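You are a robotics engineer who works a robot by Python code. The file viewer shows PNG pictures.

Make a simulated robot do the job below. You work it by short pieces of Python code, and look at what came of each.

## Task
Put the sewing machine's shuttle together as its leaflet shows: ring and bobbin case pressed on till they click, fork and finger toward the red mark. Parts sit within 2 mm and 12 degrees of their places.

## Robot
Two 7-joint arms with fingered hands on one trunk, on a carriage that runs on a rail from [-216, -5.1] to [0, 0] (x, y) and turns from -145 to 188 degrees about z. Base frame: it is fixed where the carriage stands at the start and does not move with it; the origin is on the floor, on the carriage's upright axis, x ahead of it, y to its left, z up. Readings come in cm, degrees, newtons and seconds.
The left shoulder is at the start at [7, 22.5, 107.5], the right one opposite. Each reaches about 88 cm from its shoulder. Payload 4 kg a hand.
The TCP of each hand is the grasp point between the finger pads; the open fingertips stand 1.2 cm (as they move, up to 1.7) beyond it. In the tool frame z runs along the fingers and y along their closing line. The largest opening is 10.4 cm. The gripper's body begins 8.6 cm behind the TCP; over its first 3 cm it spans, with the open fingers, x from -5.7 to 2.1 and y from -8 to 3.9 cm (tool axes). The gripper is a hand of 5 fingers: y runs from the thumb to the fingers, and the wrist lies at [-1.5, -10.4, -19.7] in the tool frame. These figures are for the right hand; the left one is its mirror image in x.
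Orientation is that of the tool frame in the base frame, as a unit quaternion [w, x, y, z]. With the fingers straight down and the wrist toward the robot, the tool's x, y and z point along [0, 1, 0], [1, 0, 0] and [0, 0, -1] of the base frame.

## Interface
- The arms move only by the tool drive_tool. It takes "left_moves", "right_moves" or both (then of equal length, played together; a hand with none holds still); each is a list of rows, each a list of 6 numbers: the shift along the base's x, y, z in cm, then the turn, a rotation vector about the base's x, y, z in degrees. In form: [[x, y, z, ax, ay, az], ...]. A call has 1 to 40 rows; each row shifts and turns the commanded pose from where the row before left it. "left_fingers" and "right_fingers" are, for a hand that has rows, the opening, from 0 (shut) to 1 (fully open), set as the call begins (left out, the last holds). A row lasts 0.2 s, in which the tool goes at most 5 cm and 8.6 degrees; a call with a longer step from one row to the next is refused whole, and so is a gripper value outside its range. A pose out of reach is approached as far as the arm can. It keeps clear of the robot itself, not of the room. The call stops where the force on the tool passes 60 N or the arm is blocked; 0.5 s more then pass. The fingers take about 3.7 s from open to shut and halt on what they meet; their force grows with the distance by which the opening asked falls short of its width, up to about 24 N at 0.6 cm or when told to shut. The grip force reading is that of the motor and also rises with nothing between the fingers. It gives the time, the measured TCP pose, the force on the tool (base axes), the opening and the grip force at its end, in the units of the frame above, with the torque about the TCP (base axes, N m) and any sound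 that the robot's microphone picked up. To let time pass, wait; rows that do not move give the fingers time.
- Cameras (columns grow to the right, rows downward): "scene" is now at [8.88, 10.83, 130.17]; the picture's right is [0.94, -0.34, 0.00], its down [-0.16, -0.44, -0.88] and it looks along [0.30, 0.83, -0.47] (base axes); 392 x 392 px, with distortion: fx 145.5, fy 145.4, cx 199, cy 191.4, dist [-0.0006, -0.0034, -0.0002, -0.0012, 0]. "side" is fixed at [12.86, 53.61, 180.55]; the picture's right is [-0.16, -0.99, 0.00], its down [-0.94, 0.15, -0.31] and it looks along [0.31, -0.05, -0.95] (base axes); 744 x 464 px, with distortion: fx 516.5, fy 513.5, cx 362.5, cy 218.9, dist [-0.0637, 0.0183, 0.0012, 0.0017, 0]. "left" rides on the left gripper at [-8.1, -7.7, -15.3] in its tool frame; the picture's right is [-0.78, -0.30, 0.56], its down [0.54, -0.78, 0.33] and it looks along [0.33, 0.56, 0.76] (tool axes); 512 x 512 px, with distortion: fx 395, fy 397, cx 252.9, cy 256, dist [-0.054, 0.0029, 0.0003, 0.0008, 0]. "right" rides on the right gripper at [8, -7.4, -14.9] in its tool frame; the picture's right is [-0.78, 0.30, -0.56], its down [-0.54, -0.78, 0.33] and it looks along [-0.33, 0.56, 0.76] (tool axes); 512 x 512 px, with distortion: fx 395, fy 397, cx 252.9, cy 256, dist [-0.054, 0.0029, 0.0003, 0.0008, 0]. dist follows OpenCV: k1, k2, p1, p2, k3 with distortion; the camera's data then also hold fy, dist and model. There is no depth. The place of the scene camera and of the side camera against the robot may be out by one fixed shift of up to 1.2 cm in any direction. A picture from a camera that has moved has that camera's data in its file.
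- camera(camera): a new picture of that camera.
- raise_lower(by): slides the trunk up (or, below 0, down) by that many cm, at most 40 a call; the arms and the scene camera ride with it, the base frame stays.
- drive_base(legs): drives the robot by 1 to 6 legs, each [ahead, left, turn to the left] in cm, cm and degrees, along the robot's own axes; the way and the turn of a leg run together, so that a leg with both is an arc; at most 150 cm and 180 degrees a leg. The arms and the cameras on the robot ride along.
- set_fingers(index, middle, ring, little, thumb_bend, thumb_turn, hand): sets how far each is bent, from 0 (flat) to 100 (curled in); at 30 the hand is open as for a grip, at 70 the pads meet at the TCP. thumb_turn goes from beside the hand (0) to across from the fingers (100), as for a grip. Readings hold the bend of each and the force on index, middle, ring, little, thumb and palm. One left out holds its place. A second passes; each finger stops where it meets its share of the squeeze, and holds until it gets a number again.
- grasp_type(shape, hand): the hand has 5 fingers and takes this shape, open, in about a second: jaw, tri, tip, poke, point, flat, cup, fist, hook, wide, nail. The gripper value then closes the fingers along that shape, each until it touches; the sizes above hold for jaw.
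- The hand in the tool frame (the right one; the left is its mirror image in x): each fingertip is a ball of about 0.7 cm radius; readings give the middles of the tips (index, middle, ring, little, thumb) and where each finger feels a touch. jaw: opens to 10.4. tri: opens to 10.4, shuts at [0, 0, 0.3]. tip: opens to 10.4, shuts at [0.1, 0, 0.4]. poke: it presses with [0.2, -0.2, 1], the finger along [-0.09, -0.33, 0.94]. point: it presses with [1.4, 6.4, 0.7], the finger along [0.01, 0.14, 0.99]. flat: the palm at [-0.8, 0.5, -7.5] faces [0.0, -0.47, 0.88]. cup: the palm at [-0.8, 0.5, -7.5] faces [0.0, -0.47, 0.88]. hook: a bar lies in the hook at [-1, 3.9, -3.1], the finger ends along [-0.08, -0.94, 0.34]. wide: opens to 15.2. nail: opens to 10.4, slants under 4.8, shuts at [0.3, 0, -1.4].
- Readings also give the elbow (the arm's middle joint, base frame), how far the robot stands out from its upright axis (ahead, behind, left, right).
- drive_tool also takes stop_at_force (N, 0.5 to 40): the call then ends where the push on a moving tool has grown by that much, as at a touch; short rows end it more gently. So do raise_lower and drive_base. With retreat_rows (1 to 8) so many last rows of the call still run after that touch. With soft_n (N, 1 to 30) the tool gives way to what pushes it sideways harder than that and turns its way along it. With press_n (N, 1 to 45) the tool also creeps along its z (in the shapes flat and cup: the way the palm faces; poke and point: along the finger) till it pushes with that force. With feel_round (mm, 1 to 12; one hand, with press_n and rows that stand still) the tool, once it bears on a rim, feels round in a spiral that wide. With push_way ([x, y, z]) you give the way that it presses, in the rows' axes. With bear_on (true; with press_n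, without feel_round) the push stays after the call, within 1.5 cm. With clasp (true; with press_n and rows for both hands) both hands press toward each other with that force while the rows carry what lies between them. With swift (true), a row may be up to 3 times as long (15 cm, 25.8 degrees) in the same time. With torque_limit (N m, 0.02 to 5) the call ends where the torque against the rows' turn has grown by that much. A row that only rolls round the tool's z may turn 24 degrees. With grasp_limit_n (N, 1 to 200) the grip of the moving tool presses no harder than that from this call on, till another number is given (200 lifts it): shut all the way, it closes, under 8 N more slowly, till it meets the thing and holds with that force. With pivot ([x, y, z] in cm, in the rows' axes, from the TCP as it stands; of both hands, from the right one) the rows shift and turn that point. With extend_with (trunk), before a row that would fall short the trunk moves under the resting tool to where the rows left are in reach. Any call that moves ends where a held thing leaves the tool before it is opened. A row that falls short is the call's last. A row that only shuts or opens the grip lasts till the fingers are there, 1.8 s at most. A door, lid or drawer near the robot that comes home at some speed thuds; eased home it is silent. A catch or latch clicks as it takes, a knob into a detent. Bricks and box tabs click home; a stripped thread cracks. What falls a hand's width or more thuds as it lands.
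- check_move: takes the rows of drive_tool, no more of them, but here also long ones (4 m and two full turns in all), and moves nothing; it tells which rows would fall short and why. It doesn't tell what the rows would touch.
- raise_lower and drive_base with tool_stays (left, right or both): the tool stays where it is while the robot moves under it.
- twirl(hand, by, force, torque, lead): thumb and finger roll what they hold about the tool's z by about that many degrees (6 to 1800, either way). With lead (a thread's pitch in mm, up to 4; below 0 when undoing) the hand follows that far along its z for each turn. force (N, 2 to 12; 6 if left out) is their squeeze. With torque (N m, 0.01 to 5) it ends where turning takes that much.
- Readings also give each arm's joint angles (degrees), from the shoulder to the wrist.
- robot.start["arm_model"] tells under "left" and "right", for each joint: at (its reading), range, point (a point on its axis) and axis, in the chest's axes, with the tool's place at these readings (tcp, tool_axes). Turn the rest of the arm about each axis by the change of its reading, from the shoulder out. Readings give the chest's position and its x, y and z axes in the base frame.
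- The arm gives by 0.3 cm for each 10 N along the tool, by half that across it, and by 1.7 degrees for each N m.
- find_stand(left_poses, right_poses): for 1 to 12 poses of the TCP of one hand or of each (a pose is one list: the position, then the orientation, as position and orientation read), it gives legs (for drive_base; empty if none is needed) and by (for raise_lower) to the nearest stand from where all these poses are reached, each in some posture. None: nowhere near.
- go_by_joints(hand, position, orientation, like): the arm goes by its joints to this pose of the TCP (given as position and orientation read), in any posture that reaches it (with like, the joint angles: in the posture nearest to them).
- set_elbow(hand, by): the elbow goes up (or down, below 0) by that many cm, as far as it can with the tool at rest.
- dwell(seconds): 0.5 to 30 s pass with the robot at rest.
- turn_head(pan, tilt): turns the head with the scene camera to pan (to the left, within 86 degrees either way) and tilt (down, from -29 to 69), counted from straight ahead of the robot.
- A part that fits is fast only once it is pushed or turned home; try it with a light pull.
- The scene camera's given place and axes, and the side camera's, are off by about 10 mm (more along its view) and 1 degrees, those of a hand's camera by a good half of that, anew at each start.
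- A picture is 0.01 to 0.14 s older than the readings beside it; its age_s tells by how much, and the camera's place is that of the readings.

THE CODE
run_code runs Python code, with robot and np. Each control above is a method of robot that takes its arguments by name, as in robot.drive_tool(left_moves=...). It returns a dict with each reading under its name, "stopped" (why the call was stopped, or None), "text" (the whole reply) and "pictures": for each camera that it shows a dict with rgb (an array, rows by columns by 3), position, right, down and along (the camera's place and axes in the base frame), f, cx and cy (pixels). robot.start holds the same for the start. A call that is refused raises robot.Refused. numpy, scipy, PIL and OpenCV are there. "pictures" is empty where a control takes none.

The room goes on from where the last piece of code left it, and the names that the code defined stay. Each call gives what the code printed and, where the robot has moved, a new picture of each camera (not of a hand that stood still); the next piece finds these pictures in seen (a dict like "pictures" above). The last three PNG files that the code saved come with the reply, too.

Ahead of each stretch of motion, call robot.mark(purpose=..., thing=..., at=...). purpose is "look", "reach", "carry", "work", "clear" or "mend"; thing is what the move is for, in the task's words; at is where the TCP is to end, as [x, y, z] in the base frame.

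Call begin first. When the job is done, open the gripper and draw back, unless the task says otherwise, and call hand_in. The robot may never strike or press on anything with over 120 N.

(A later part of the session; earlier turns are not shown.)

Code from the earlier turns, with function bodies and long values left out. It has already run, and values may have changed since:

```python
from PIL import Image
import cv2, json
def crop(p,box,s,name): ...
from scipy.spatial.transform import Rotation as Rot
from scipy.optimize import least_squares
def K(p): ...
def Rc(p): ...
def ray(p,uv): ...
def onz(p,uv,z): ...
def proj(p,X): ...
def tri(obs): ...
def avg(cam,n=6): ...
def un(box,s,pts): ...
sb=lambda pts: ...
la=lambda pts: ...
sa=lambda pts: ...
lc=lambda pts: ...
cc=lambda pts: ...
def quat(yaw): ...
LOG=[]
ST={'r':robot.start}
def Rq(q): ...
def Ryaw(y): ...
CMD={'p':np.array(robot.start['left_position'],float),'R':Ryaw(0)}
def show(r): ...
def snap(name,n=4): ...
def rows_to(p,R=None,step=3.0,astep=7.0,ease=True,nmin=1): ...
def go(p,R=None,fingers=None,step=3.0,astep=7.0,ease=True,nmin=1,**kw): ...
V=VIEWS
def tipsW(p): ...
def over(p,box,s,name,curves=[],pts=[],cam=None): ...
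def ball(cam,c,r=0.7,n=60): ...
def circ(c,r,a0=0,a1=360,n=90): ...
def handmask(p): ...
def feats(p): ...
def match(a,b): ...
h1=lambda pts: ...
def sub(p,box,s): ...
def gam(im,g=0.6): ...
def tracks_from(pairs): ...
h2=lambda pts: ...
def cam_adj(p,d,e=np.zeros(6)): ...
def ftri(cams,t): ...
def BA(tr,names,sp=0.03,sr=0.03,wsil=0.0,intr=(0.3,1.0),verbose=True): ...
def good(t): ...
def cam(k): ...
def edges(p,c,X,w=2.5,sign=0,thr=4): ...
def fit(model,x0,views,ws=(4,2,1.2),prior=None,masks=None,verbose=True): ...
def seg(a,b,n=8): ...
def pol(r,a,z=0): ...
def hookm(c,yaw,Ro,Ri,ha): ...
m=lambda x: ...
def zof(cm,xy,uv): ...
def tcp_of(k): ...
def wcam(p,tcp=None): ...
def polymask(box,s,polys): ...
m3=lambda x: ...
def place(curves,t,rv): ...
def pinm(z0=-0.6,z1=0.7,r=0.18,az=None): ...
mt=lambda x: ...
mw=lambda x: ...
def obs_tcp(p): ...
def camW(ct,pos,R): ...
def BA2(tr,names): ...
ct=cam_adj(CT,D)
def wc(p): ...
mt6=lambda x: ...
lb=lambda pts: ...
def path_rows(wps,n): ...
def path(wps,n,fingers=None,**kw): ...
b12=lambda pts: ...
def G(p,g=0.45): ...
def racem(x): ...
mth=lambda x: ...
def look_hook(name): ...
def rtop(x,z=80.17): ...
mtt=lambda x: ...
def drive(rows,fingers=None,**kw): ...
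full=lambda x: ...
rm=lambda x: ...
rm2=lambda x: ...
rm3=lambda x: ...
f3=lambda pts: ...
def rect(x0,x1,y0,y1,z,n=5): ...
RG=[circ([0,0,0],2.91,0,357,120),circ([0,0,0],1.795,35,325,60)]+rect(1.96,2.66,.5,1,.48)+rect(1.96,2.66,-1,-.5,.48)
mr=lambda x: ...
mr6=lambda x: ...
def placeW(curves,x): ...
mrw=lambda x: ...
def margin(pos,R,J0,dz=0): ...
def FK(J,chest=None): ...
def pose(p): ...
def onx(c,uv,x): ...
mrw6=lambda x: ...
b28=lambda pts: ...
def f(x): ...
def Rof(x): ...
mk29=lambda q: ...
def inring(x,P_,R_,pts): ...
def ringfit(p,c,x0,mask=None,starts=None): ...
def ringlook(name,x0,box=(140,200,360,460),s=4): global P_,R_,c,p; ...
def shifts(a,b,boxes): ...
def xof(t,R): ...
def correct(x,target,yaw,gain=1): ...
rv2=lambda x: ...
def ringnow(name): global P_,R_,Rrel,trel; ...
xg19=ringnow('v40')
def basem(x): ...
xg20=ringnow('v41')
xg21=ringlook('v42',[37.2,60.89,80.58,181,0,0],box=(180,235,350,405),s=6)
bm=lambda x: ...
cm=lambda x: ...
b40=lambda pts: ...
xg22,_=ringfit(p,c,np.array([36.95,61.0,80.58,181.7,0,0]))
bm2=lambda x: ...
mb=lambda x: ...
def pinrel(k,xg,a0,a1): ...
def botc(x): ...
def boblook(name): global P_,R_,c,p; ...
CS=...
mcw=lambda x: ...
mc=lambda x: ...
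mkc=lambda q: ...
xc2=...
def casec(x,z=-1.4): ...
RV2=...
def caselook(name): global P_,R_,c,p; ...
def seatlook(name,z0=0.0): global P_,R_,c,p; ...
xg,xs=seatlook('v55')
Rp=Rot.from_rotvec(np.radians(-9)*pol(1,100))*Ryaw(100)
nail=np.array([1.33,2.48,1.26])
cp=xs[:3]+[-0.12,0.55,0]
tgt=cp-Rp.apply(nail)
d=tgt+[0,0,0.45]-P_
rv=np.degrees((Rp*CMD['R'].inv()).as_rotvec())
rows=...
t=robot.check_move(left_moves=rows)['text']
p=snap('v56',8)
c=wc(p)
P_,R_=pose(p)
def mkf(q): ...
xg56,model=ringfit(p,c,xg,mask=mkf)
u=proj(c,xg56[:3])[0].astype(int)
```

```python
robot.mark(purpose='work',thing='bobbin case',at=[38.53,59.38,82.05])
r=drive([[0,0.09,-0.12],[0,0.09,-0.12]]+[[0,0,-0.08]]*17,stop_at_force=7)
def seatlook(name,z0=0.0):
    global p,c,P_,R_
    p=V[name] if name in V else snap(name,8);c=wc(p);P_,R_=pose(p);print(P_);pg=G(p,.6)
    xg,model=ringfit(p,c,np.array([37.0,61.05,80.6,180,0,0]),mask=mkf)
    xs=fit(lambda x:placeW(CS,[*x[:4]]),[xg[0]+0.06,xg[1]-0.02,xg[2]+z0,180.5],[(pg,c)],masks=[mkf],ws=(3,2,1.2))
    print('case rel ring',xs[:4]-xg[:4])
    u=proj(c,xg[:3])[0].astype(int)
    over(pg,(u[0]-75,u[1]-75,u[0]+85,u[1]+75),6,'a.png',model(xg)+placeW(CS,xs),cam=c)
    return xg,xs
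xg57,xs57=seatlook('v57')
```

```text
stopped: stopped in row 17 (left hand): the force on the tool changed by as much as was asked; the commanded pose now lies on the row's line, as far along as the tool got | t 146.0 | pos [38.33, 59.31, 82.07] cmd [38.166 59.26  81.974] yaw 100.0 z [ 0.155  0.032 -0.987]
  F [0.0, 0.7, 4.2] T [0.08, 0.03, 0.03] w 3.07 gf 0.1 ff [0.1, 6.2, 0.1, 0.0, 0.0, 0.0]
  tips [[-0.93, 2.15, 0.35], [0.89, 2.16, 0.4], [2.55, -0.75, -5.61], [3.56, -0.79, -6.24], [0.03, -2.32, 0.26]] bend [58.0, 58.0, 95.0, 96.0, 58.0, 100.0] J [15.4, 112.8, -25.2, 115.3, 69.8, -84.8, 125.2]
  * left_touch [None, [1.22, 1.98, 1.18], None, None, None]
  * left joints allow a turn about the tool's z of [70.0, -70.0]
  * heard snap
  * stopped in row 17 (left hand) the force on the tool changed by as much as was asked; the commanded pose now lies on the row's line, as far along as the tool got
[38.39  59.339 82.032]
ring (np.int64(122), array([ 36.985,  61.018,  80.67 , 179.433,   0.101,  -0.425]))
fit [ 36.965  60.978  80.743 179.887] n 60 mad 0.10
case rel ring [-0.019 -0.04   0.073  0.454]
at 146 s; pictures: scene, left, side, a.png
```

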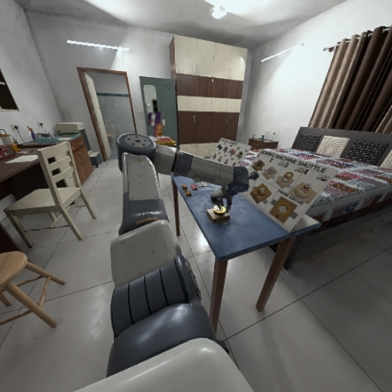

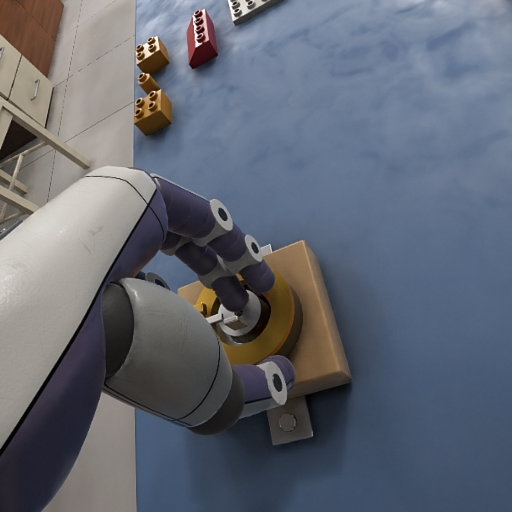

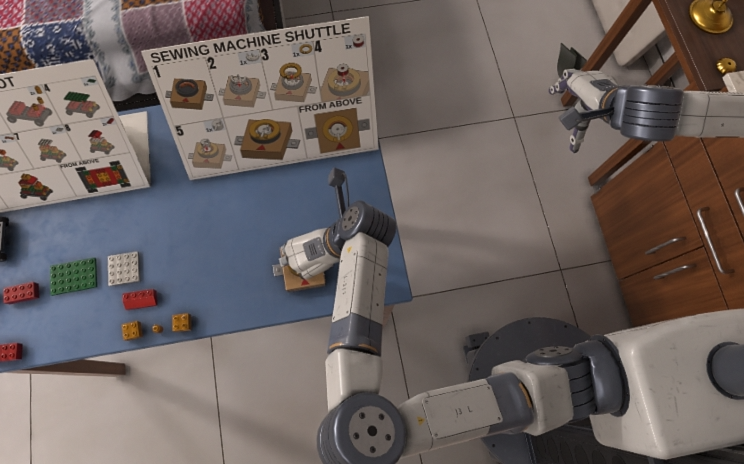

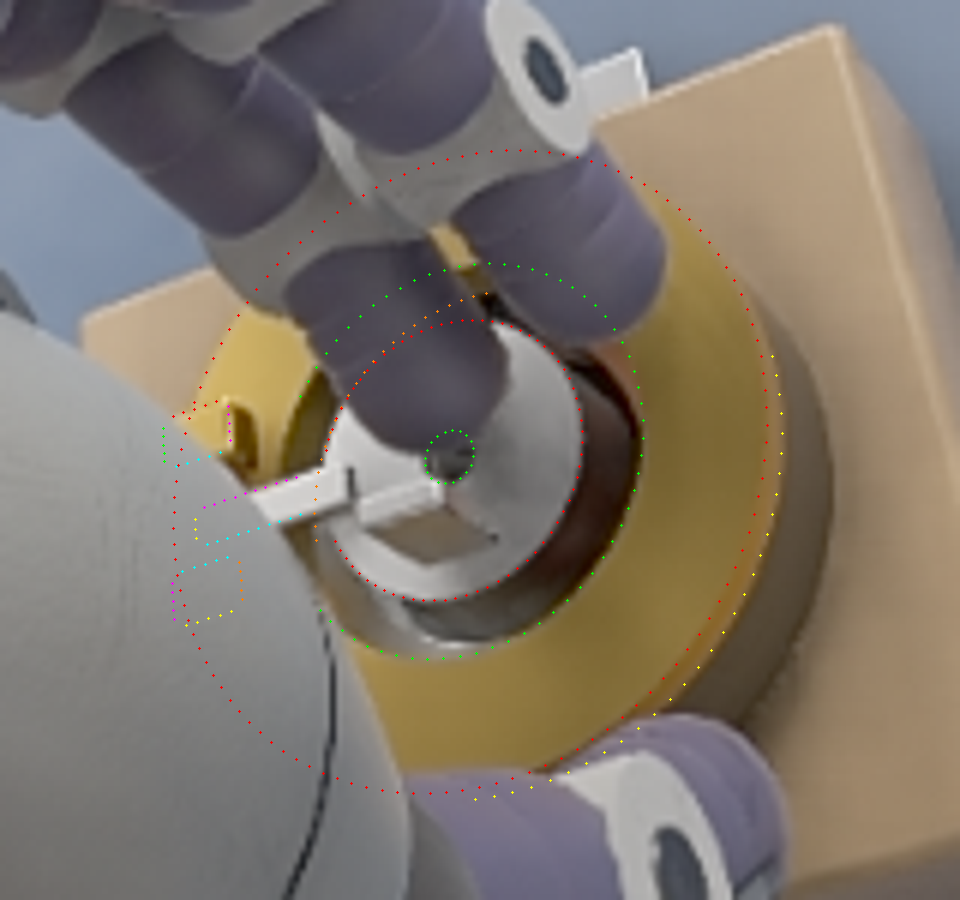

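```python
def ortho(k,center,z,half=3.6,res=110):
    cc_=wc(V[k]);n=int(2*half*res);u,v=np.meshgrid(np.arange(n),np.arange(n))
    X=np.c_[center[0]-(v.ravel()-n/2)/res,center[1]-(u.ravel()-n/2)/res,np.full(n*n,z)]
    q=proj(cc_,X).astype(np.float32).reshape(n,n,2)
    return cv2.remap(G(V[k],.6)['rgb'],q[...,0],q[...,1],cv2.INTER_CUBIC)
W=Image.new('RGB',(1500,1000))
for i,(k,x0) in enumerate([('v40',xg19),('v41',xg20),('v42',xg21),('v43',xg22),('v45',xg22),('v55',xg)]):
    cc_=wc(V[k]);x,_=ringfit(V[k],cc_,np.array(x0),starts=[(0,0,0,0,0,0)])
    im=ortho(k,[x[0]-2.3,x[1]],x[2]+0.48,half=1.25,res=200)
    for yy in (-1,-.5,.5,1): cv2.line(im,(int(250-yy*200),0),(int(250-yy*200),500),(255,0,0),1)
    W.paste(Image.fromarray(im),(500*(i%3),500*(i//3)))
    if k!='v55':
        fit(lambda y:placeW([seg([-3.1,0,78.82],[-4.64,0.91,78.82]),seg([-3.1,0,78.82],[-4.64,-0.91,78.82]),seg([-4.64,-.91,78.82],[-4.64,0.91,78.82])],[x[0]+y[1],x[1],x[2]-80.6,y[0]]),[1.7,0],[(G(V[k],.6),cc_)],ws=(2.5,1.5,1.2))
W.save('a.png')
print([(l['clock'],l['heard']) for l in LOG if 'heard' in l])
```

```text
ring (np.int64(196), array([ 37.097,  60.934,  80.624, 181.309,   0.227,  -0.033]))
fit [1.277 0.011] n 24 mad 0.10
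ring (np.int64(199), array([ 37.088,  60.906,  80.587, 181.071,   0.131,   0.028]))
fit [1.253 0.015] n 24 mad 0.10
ring (np.int64(174), array([ 37.194,  60.881,  80.598, 181.651,   0.098,  -0.005]))
fit [1.439 0.011] n 24 mad 0.09
ring (np.int64(242), array([ 37.05 ,  61.099,  80.56 , 179.165,   0.359,  -0.103]))
fit [1.623 0.022] n 24 mad 0.09
ring (np.int64(216), array([ 37.028,  61.044,  80.631, 179.518,   0.163,  -0.057]))
fit [1.742 0.017] n 24 mad 0.15
ring (np.int64(157), array([ 37.004,  61.08 ,  80.584, 179.352,   1.083,  -0.855]))
[(97.5, 'snap'), (146.0, 'snap')]
at 146 s; pictures: a.png
```

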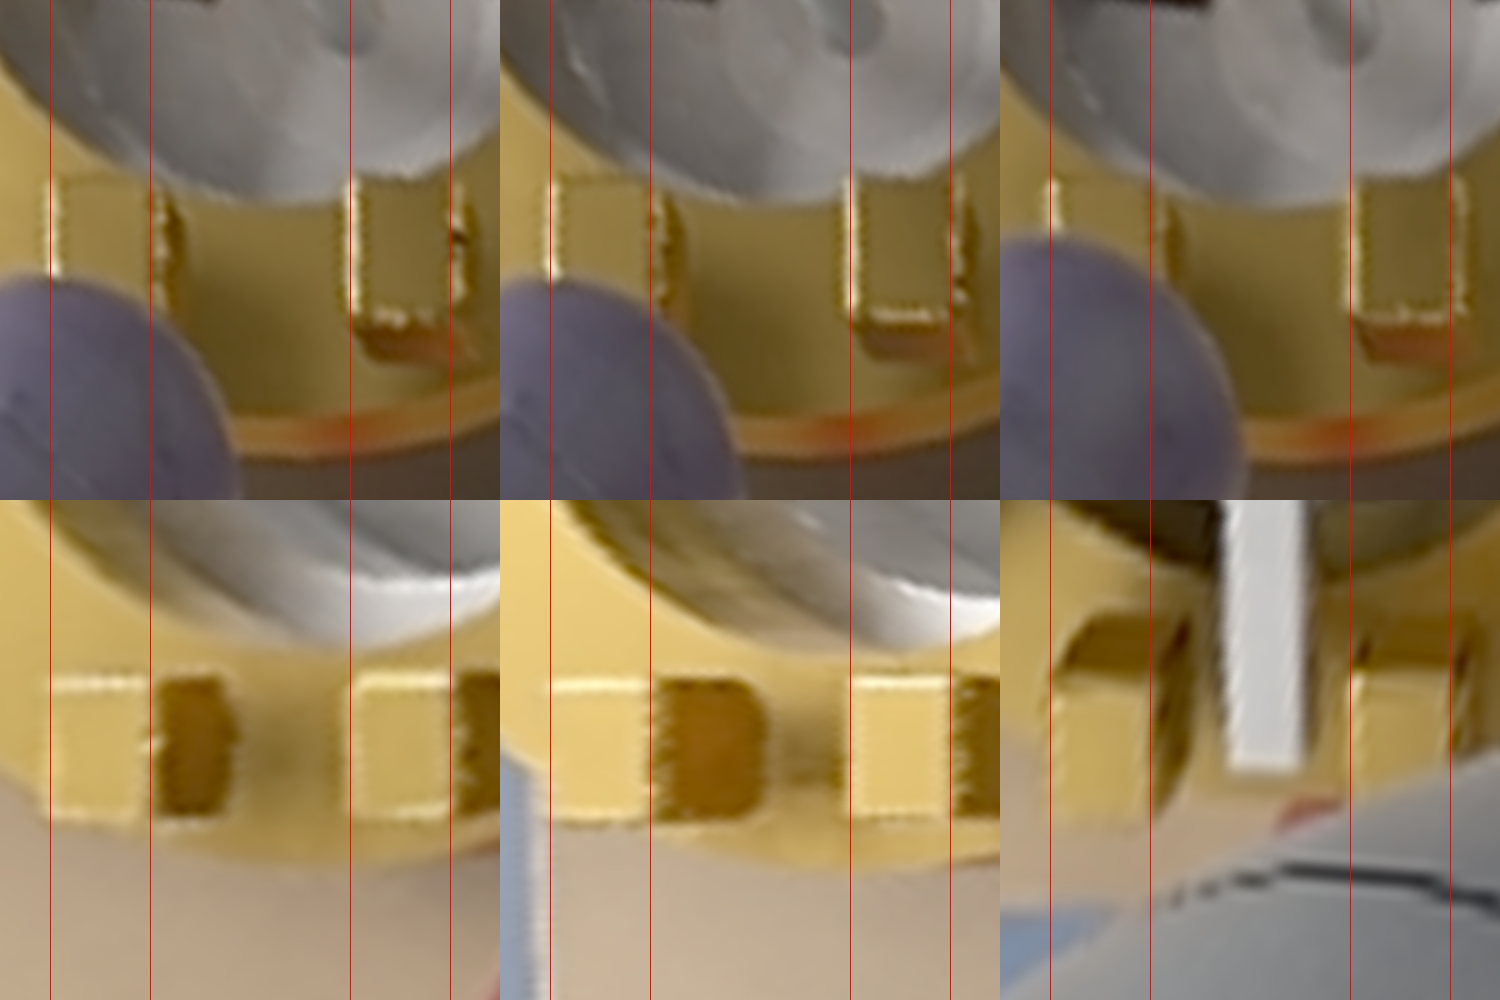

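```python
robot.mark(purpose='clear',thing='bobbin case',at=[38.3,59.4,83.3])
r=drive([[0,0.05,0.25],[0,0.05,0.55],[0,0,0.45]])
xg58,xs58=seatlook('v58',0.05)
# same measure for before / after: height of the lid if its axis is kept, and the stud's tip over the lid
for k in ['v55','v56','v57','v58']:
    p=V[k];cc_=wc(p);pg=G(p,.6)
    g_=fit(lambda x:[X+[x[0],x[1],80.6] for X in RV2],[37.0,61.05],[(pg,cc_)],masks=[mkf],ws=(2.5,1.5,1.0),verbose=False)
    s_=fit(lambda x:placeW(CS,x),[g_[0]+.05,g_[1]-.03,80.75,180],[(pg,cc_)],masks=[mkf],ws=(3,2,1.2),verbose=False)
    print(k,s_-[*g_,80.6,0])
p=V['v58']
W=Image.new('RGB',(1600,800))
for i,k in enumerate(['v56','v58']):
    u=proj(wc(V[k]),[37,61.05,80.7])[0].astype(int);W.paste(sub(G(V[k],.7),(u[0]-48,u[1]-40,u[0]+32,u[1]+40),10),(800*i,0))
W.save('b.png')
```

```text
stopped: None | t 147.2 | pos [38.55, 59.42, 83.18] cmd [38.166 59.36  83.224] yaw 100.0 z [ 0.156  0.028 -0.987]
  F [-0.4, -0.6, -0.2] T [0.03, 0.0, 0.02] w 3.16 gf 0.0 ff [0.1, 0.1, 0.0, 0.1, 0.0, 0.0]
  tips [[-0.93, 2.15, 0.35], [0.91, 2.28, 0.44], [2.55, -0.75, -5.61], [3.56, -0.79, -6.24], [0.03, -2.32, 0.26]] bend [58.0, 57.0, 95.0, 96.0, 58.0, 100.0] J [16.0, 113.4, -24.2, 114.7, 71.2, -85.6, 123.8]
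  * left joints allow a turn about the tool's z of [70.0, -70.0]
[38.485 59.442 83.176]
ring (np.int64(114), array([ 37.006,  61.022,  80.653, 179.414,  -0.524,   0.152]))
fit [ 37.033  61.041  80.79  181.434] n 87 mad 0.11
case rel ring [0.026 0.019 0.137 2.02 ]
v55 [  0.1    -0.071   0.267 179.778]
v56 [  0.107  -0.077   0.297 179.435]
v57 [  0.015  -0.063   0.149 179.924]
v58 [  0.051   0.009   0.187 181.395]
at 147 s; pictures: scene, left, side, a.png, b.png
```

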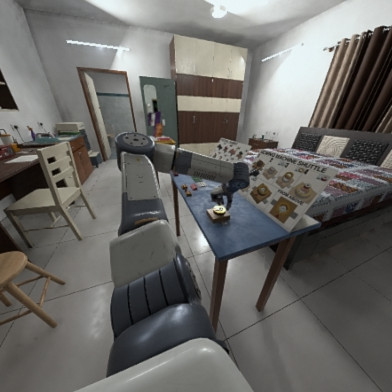

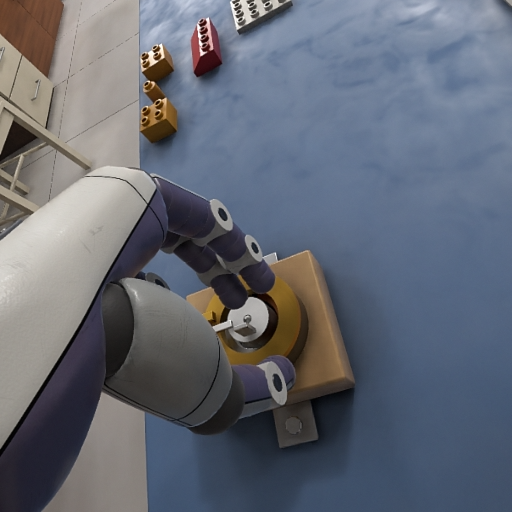

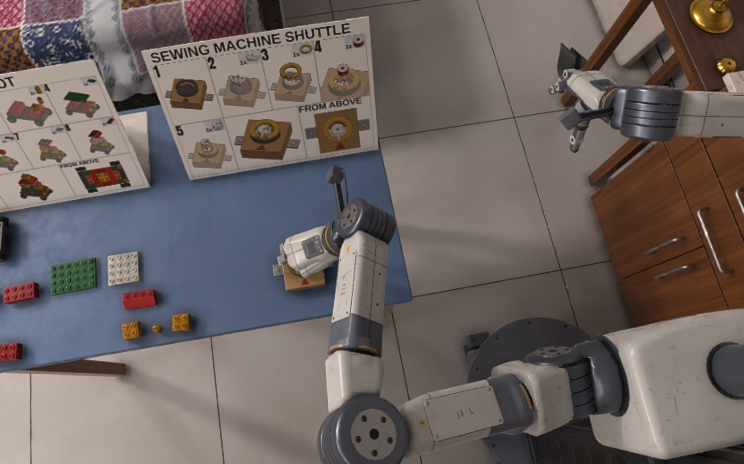

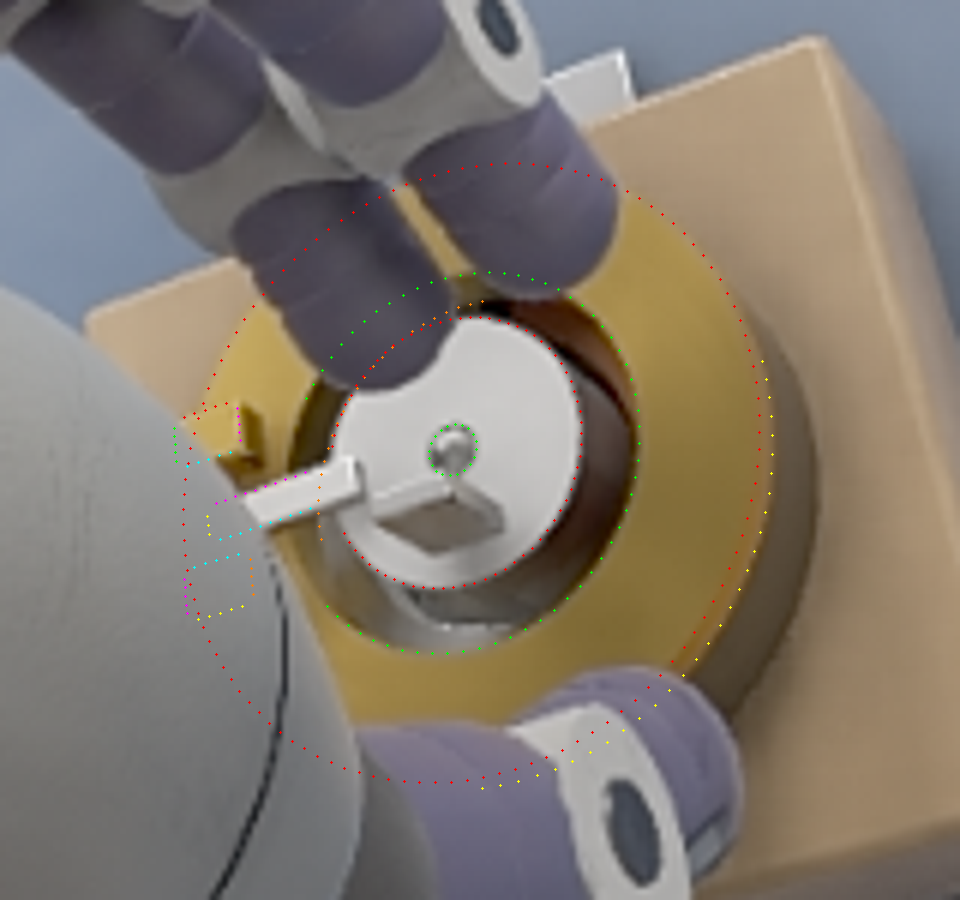

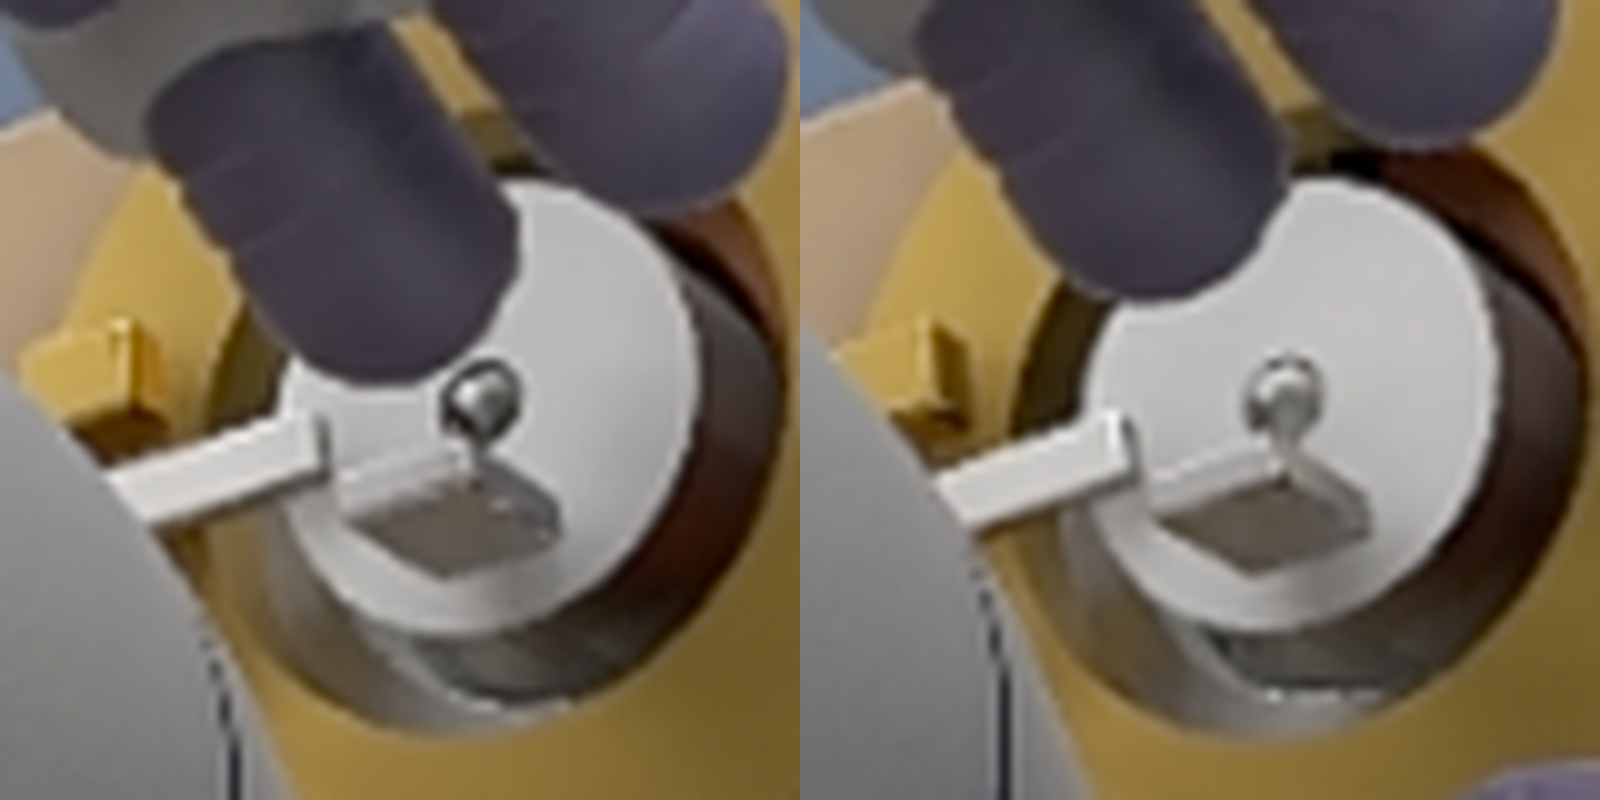

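```python
# latch dimensions from the picture of the held case
pts=un((195,265),7,[(497,537),(497,503),(408,511),(405,471),(302,541),(300,503),(405,569)])
def f(x):
    a0,a1,b0,b1,h=x
    return (proj(ct,place([[(a0,b1,0),(a0,b0,0),(a0,b1,h),(a0,b0,h),(a1,b1,h),(a1,b0,h),(a1,b1,0)]],xc2[:3],[0,0,xc2[5]])[0])-pts).ravel()
s=least_squares(f,[-.4,.4,.66,.9,1.0]);LT=s.x;print(LT,np.abs(s.fun).mean())
robot.mark(purpose='reach',thing='bobbin case',at=[37.0,60.3,82.0])
CMD['yaw']=100
r=path([(0.3,[37.8,59.6,84.6],75),(1,[36.8,60.2,85.0],1)],18)
r=robot.grasp_type(shape='tip',hand='left');show(r)
r=path([(1,[36.8,60.2,83.4],1)],8,fingers=0.16)
p=snap('v59',8);c=wc(p);P_,R_=pose(p);print(P_)
xg59,xs59=seatlook('v59',0.1)
```

```text
[-0.355  0.426  0.655  0.896  1.103] 0.24024964385342532
max step 0.37 7.8
stopped: None | t 151.3 | pos [37.14, 60.31, 84.85] cmd [36.8 60.2 85. ] yaw 1.0 z [-0.003 -0.009 -1.   ]
  F [0.6, -0.4, -0.4] T [-0.02, 0.0, -0.01] w 3.09 gf 0.0 ff [0.0, 0.1, 0.0, 0.0, 0.1, 0.1]
  tips [[-0.93, 2.15, 0.35], [0.91, 2.28, 0.44], [2.55, -0.75, -5.61], [3.56, -0.79, -6.24], [0.03, -2.32, 0.26]] bend [58.0, 58.0, 95.0, 96.0, 58.0, 100.0] J [53.4, 118.2, -58.4, 102.3, 114.7, -49.1, -14.5]
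  * left joints allow a turn about the tool's z of [90.0, -210.0]
stopped: None | t 152.2 | pos [37.09, 60.32, 84.9] cmd [36.8 60.2 85. ] yaw 1.1 z [-0.004 -0.007 -1.   ]
  F [0.5, -0.7, 1.1] T [-0.04, -0.02, 0.0] w 9.44 gf 0.1 ff [0.0, 0.0, 0.0, 0.0, 0.1, 0.0]
  tips [[-0.26, 5.41, 0.43], [0.91, -0.35, -4.32], [2.55, -0.75, -5.61], [3.56, -0.79, -6.24], [0.01, -5.75, 0.21]] bend [32.0, 91.0, 95.0, 96.0, 34.0, 98.0] J [53.4, 118.3, -58.4, 102.4, 114.7, -49.1, -14.4]
max step 0.29 0.0
stopped: None | t 155.4 | pos [37.21, 60.23, 83.31] cmd [36.8 60.2 83.4] yaw 1.1 z [-0.004 -0.007 -1.   ]
  F [0.5, 0.3, -1.2] T [-0.02, -0.02, -0.05] w 1.84 gf 0.1 ff [0.0, 0.0, 0.0, 0.1, 0.0, 0.0]
  tips [[-0.13, 1.52, 0.42], [0.91, -0.44, -4.67], [2.52, -0.72, -5.5], [3.58, -0.94, -6.14], [0.05, -1.61, 0.25]] bend [64.0, 93.0, 95.0, 96.0, 63.0, 100.0] J [53.5, 118.0, -60.9, 103.0, 114.2, -46.6, -14.7]
  * left joints allow a turn about the tool's z of [90.0, -210.0]
[37.162 60.288 83.297]
[37.162 60.288 83.297]
ring (np.int64(203), array([ 37.135,  60.944,  80.65 , 179.76 ,   0.244,   0.633]))
fit [ 37.084  60.949  80.804 181.856] n 72 mad 0.10
case rel ring [-0.051  0.004  0.154  2.096]
at 155 s; pictures: scene, left, side, a.png
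```

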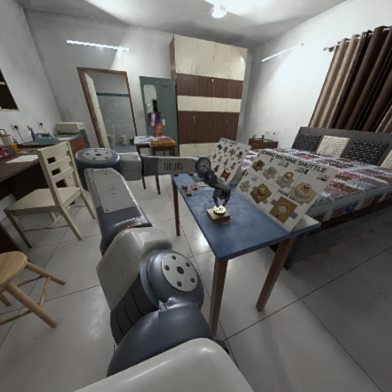

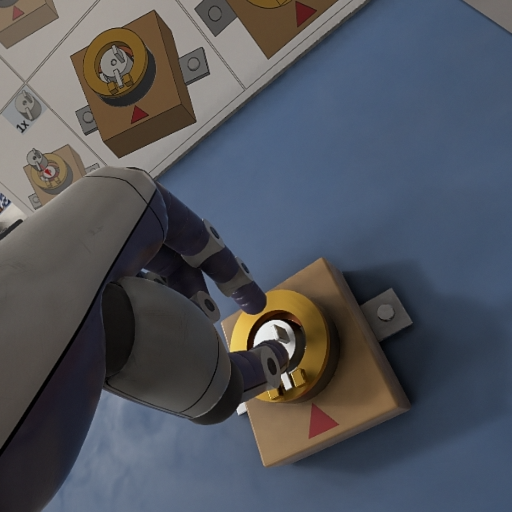

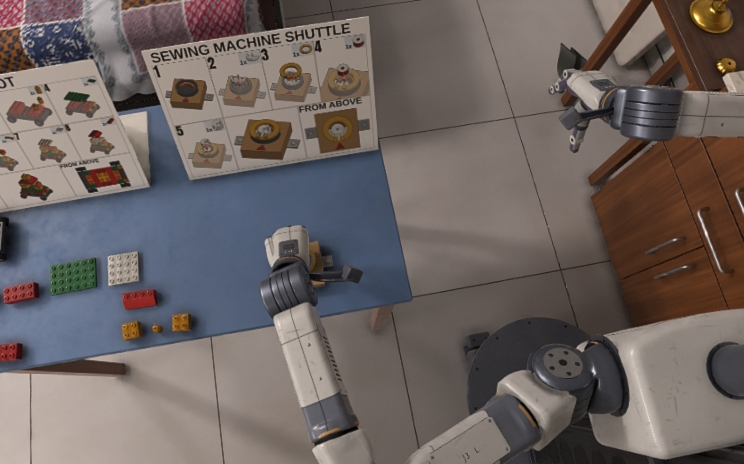

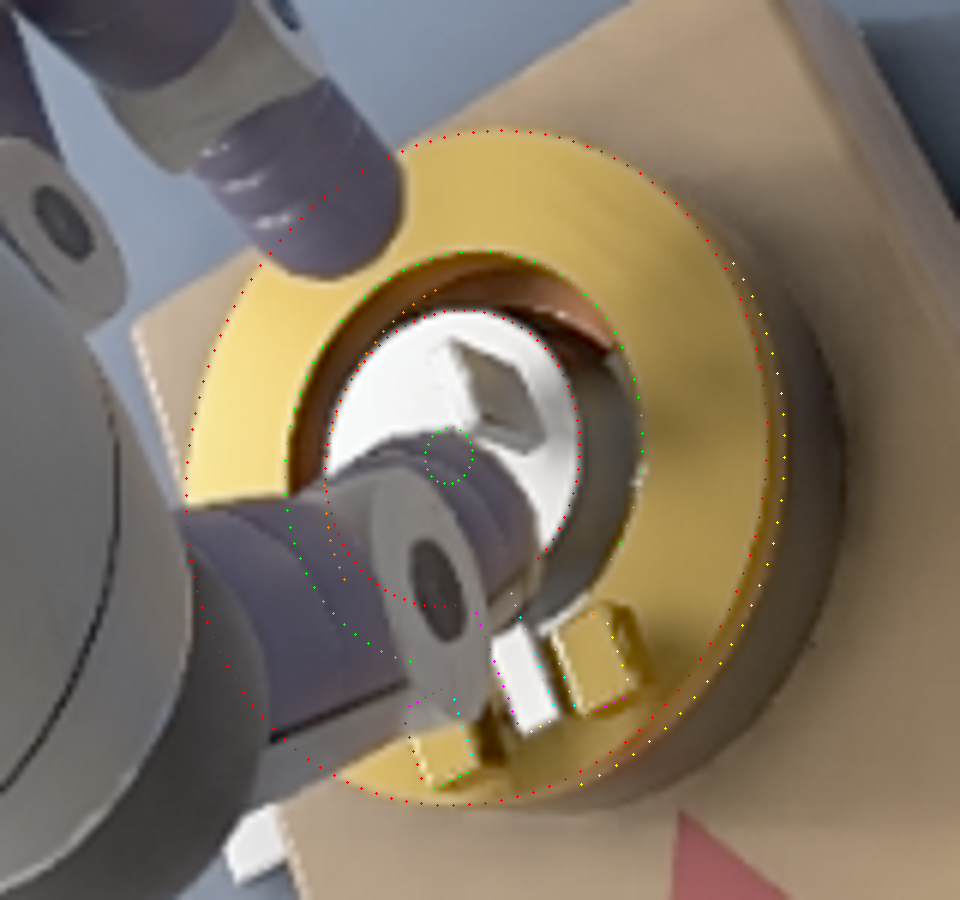

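```python
print(CMD)
r=robot.camera(camera='left')
print(r['text'])
from PIL import Image
Image.fromarray(r['pictures']['left']['rgb']).resize((1024,1024),Image.LANCZOS).save('a.png')
```

```text
{'p': array([36.8, 60.2, 83.4]), 'R': Rotation.from_matrix(array([[-0.017,  1.   , -0.   ],
                            [ 1.   ,  0.017, -0.   ],
                            [-0.   , -0.   , -1.   ]])), 'yaw': 1}
taken
at 155 s; pictures: a.png
```

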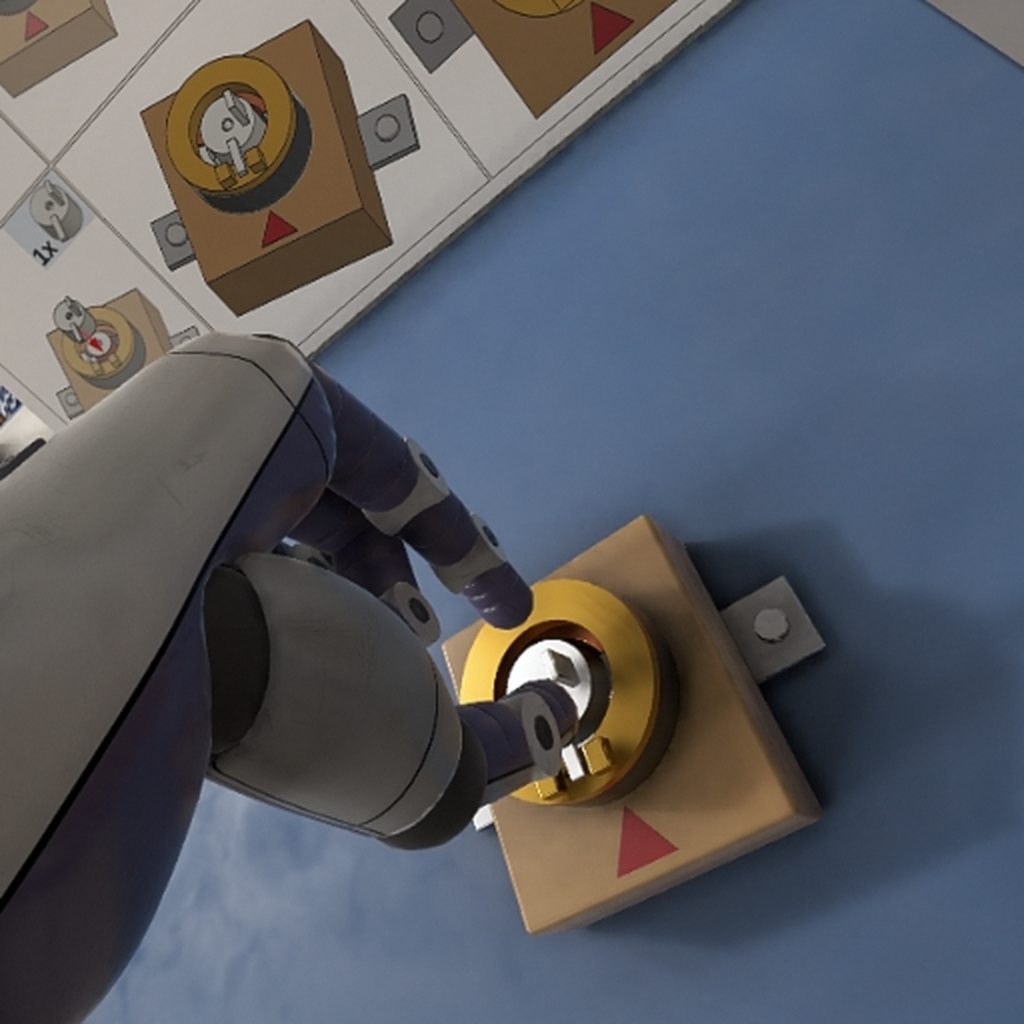

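```python
print(ST['r']['text'])
xg,xs=seatlook('v59',0.1)
```

```text
clock: 155.4
left_position: [37.21, 60.23, 83.31]
left_orientation: [0.001, 0.7, 0.714, -0.004]
left_ft_force: [0.5, 0.3, -1.2]
left_ft_torque: [-0.02, -0.02, -0.05]
left_gripper_width: 1.84
left_gripper_force: 0.1
left_shape: tip
left_bend: [64.0, 93.0, 95.0, 96.0, 63.0, 100.0]
left_finger forces: [0.0, 0.0, 0.0, 0.1, 0.0, 0.0]
left_fingertips: [[-0.13, 1.52, 0.42], [0.91, -0.44, -4.67], [2.52, -0.72, -5.5], [3.58, -0.94, -6.14], [0.05, -1.61, 0.25]]
left_joint angles: [53.5, 118.0, -60.9, 103.0, 114.2, -46.6, -14.7]
left_elbow: [-4.01, 53.4, 106.82]
right_position: [51.12, 9.97, 100.06]
right_orientation: [0.0, 0.708, 0.706, 0.0]
right_ft_force: [0.0, -0.5, -0.2]
right_ft_torque: [-0.01, -0.02, -0.01]
right_gripper_width: 10.36
right_gripper_force: 0.2
right_shape: jaw
right_bend: [30.0, 30.0, 30.0, 30.0, 30.0, 97.0]
right_finger forces: [0.0, 0.0, 0.0, 0.0, 0.1, 0.1]
right_fingertips: [[0.53, 5.79, 0.31], [-1.09, 5.89, 0.41], [-2.81, 5.93, 0.0], [-4.29, 5.66, -1.92], [0.02, -5.93, 0.22]]
right_joint angles: [120.4, 4.1, -86.1, 86.2, -96.8, 93.0, -98.2]
right_elbow: [36.37, -23.06, 114.9]
left joints allow a turn about the tool's z of: [90.0, -210.0]
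trunk travel left (down, up): [-46.8, 47.2]
robot x, y, heading: [-0.0, -0.23, -0.2]
stands out: [58.7, 238.3, 66.6, 29.0]
chest position: [0.06, 0.05, 97.22]
chest axes: [[1.0, 0.0, 0.0], [0.0, 1.0, 0.0], [0.0, 0.0, 1.0]]
head pan, tilt: [70.2, 28.0]
[37.162 60.288 83.297]
ring (np.int64(203), array([ 37.135,  60.944,  80.65 , 179.76 ,   0.244,   0.633]))
fit [ 37.084  60.949  80.804 181.856] n 72 mad 0.10
case rel ring [-0.051  0.004  0.154  2.096]
at 155 s; pictures: a.png
```

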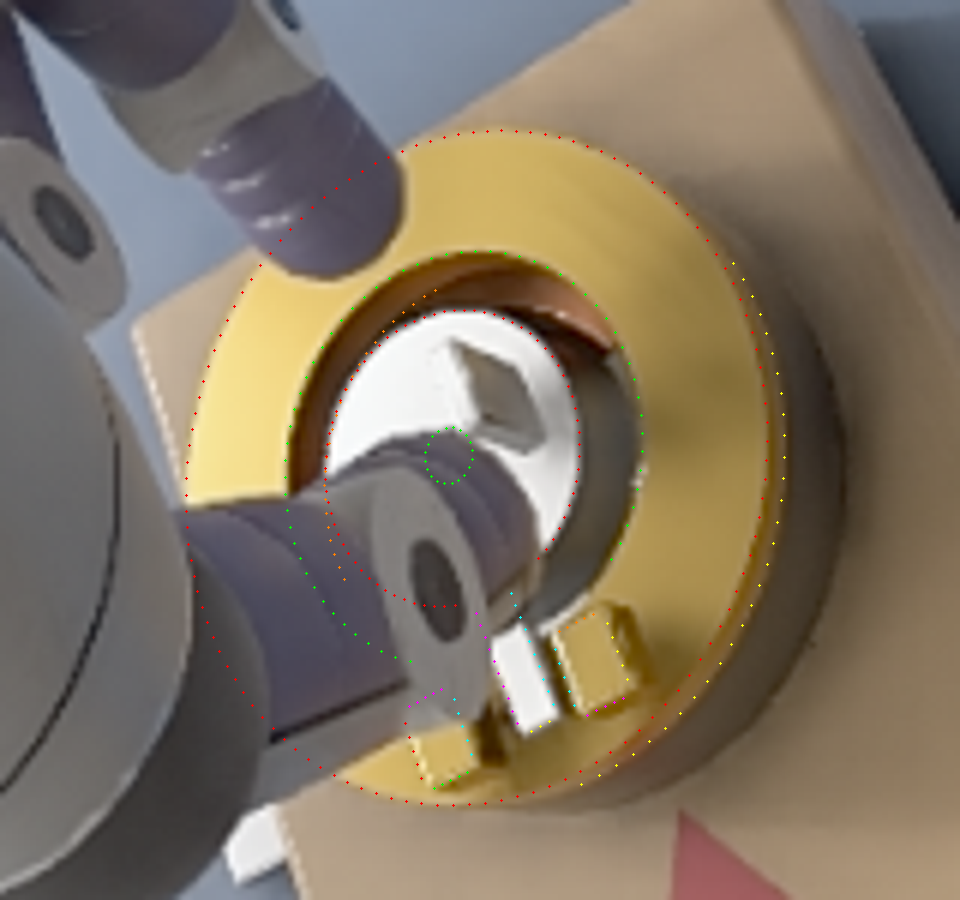

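```python
for X in placeW(RG,xg):
    print(np.round(X.min(0),2),np.round(X.max(0),2))
print()
for X in placeW(CS,xs):
    print(np.round(X.min(0),2),np.round(X.max(0),2))
for r in LOG[-14:]:
    print(r['clock'],r['left_position'],r['left_gripper_width'],r['left_shape'],r['left_finger forces'],r['left_fingertips'][0],r['left_fingertips'][4],r['left_ft_force'],r['stopped'])
```

```text
[34.23 58.03 80.62] [40.04 63.85 80.68]
[35.66 59.15 80.63] [38.93 62.74 80.67]
[34.59 60.45 81.15] [35.06 60.45 81.16]
[34.48 60.04 81.16] [34.48 60.37 81.16]
[34.59 59.95 81.15] [35.06 59.95 81.15]
[35.18 60.03 81.15] [35.18 60.37 81.15]
[34.6  61.95 81.16] [35.07 61.95 81.16]
[34.48 61.54 81.16] [34.48 61.87 81.16]
[34.6  61.45 81.16] [35.07 61.45 81.16]
[35.18 61.53 81.15] [35.18 61.87 81.16]

[35.88 59.68 80.8 ] [38.35 62.22 80.8 ]
[36.84 60.71 80.8 ] [37.32 61.19 80.8 ]
[34.72 60.69 81.  ] [35.68 60.72 81.  ]
[34.71 61.05 81.  ] [35.67 61.08 81.  ]
[34.6  60.78 81.  ] [34.61 60.96 81.  ]
124.0 [36.91, 60.8, 81.87] 1.18 tri [1.7, 2.7, 0.0, 0.0, 4.4, 0.0] [-0.88, 1.33, 0.4] [0.03, -1.56, 0.3] [-0.6, -0.5, 0.1] stopped in row 12 (left hand): the force on the tool changed by as much as was asked; the commanded pose now lies on the row's line, as far along as the tool got
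125.3 [36.91, 60.79, 81.88] 2.47 tri [0.1, 0.0, 0.0, 0.1, 0.5, 0.0] [-1.01, 2.01, 0.39] [-0.01, -2.24, 0.27] [-0.2, -0.4, 0.6] None
128.7 [34.54, 50.47, 79.35] 3.79 tri [0.0, 0.0, 0.0, 0.1, 0.1, 0.0] [-0.94, 2.59, 0.39] [0.02, -2.74, 0.24] [-0.9, 0.3, 0.1] None
130.0 [34.66, 50.58, 77.36] 3.79 tri [0.0, 0.1, 0.1, 0.0, 0.0, 0.1] [-0.94, 2.59, 0.39] [0.02, -2.74, 0.24] [0.0, 0.3, 0.3] None
132.0 [34.66, 50.59, 77.38] 1.79 tri [1.8, 2.8, 0.0, 0.0, 4.5, 0.1] [-0.9, 1.64, 0.42] [-0.02, -1.88, 0.22] [0.5, 0.2, 0.2] None
136.4 [37.12, 60.97, 82.45] 1.92 tri [2.2, 2.7, 0.1, 0.0, 5.2, 0.1] [-0.9, 1.64, 0.42] [-0.03, -1.77, 0.32] [-0.1, 0.4, -1.2] None
137.0 [37.09, 60.88, 82.31] 1.92 tri [2.2, 2.6, 0.0, 0.0, 5.2, 0.0] [-0.9, 1.64, 0.42] [-0.03, -1.77, 0.32] [-0.3, -0.2, -0.2] None
139.3 [37.13, 60.95, 81.81] 1.92 tri [2.2, 2.8, 0.0, 0.0, 6.2, 0.1] [-0.9, 1.64, 0.42] [-0.03, -1.77, 0.32] [0.1, -0.1, 1.0] stopped in row 9 (left hand): the force on the tool changed by as much as was asked; the commanded pose now lies on the row's line, as far along as the tool got
140.8 [37.14, 60.94, 81.81] 3.23 tri [0.1, 0.1, 0.0, 0.1, 0.6, 0.0] [-0.93, 2.15, 0.35] [0.02, -2.5, 0.26] [0.4, -0.3, 0.5] None
142.2 [38.53, 59.2, 82.78] 3.1 tri [0.0, 0.0, 0.0, 0.0, 0.1, 0.0] [-0.93, 2.15, 0.35] [0.03, -2.32, 0.26] [-1.2, 0.2, -0.1] None
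146.0 [38.33, 59.31, 82.07] 3.07 tri [0.1, 6.2, 0.1, 0.0, 0.0, 0.0] [-0.93, 2.15, 0.35] [0.03, -2.32, 0.26] [0.0, 0.7, 4.2] stopped in row 17 (left hand): the force on the tool changed by as much as was asked; the commanded pose now lies on the row's line, as far along as the tool got
147.2 [38.55, 59.42, 83.18] 3.16 tri [0.1, 0.1, 0.0, 0.1, 0.0, 0.0] [-0.93, 2.15, 0.35] [0.03, -2.32, 0.26] [-0.4, -0.6, -0.2] None
151.3 [37.14, 60.31, 84.85] 3.09 tri [0.0, 0.1, 0.0, 0.0, 0.1, 0.1] [-0.93, 2.15, 0.35] [0.03, -2.32, 0.26] [0.6, -0.4, -0.4] None
155.4 [37.21, 60.23, 83.31] 1.84 tip [0.0, 0.0, 0.0, 0.1, 0.0, 0.0] [-0.13, 1.52, 0.42] [0.05, -1.61, 0.25] [0.5, 0.3, -1.2] None
at 155 s; pictures: none, as the robot has not moved
```

```python
robot.mark(purpose='reach',thing='bobbin case',at=[37.1,60.2,82.1])
r=drive([[-0.04,-0.05,-0.35],[-0.02,-0.03,-0.3],[0,0,-0.2],[0,0,-0.15],[0,0,-0.1],[0,0,-0.06],[0,0,-0.04]],stop_at_force=2.5)
xg,xs=seatlook('v60',0.1)
```

```text
stopped: None | t 157.3 | pos [37.11, 60.24, 82.11] cmd [36.74 60.12 82.2 ] yaw 1.1 z [-0.003 -0.009 -1.   ]
  F [-0.2, 0.0, 0.1] T [0.0, 0.0, 0.0] w 1.84 gf 0.1 ff [0.0, 0.0, 0.0, 0.1, 0.1, 0.0]
  tips [[-0.13, 1.52, 0.42], [0.91, -0.44, -4.67], [2.52, -0.72, -5.5], [3.58, -0.94, -6.14], [0.05, -1.61, 0.25]] bend [64.0, 93.0, 95.0, 96.0, 63.0, 100.0] J [53.4, 117.7, -62.7, 103.4, 113.8, -44.7, -14.8]
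  * left joints allow a turn about the tool's z of [100.0, -210.0]
[37.121 60.266 82.142]
ring (np.int64(167), array([ 37.08 ,  60.967,  80.655, 181.531,   0.086,  -0.136]))
fit [ 36.969  60.923  80.914 183.703] n 70 mad 0.17
case rel ring [-0.111 -0.044  0.259  2.173]
at 157 s; pictures: scene, left, side, a.png
```

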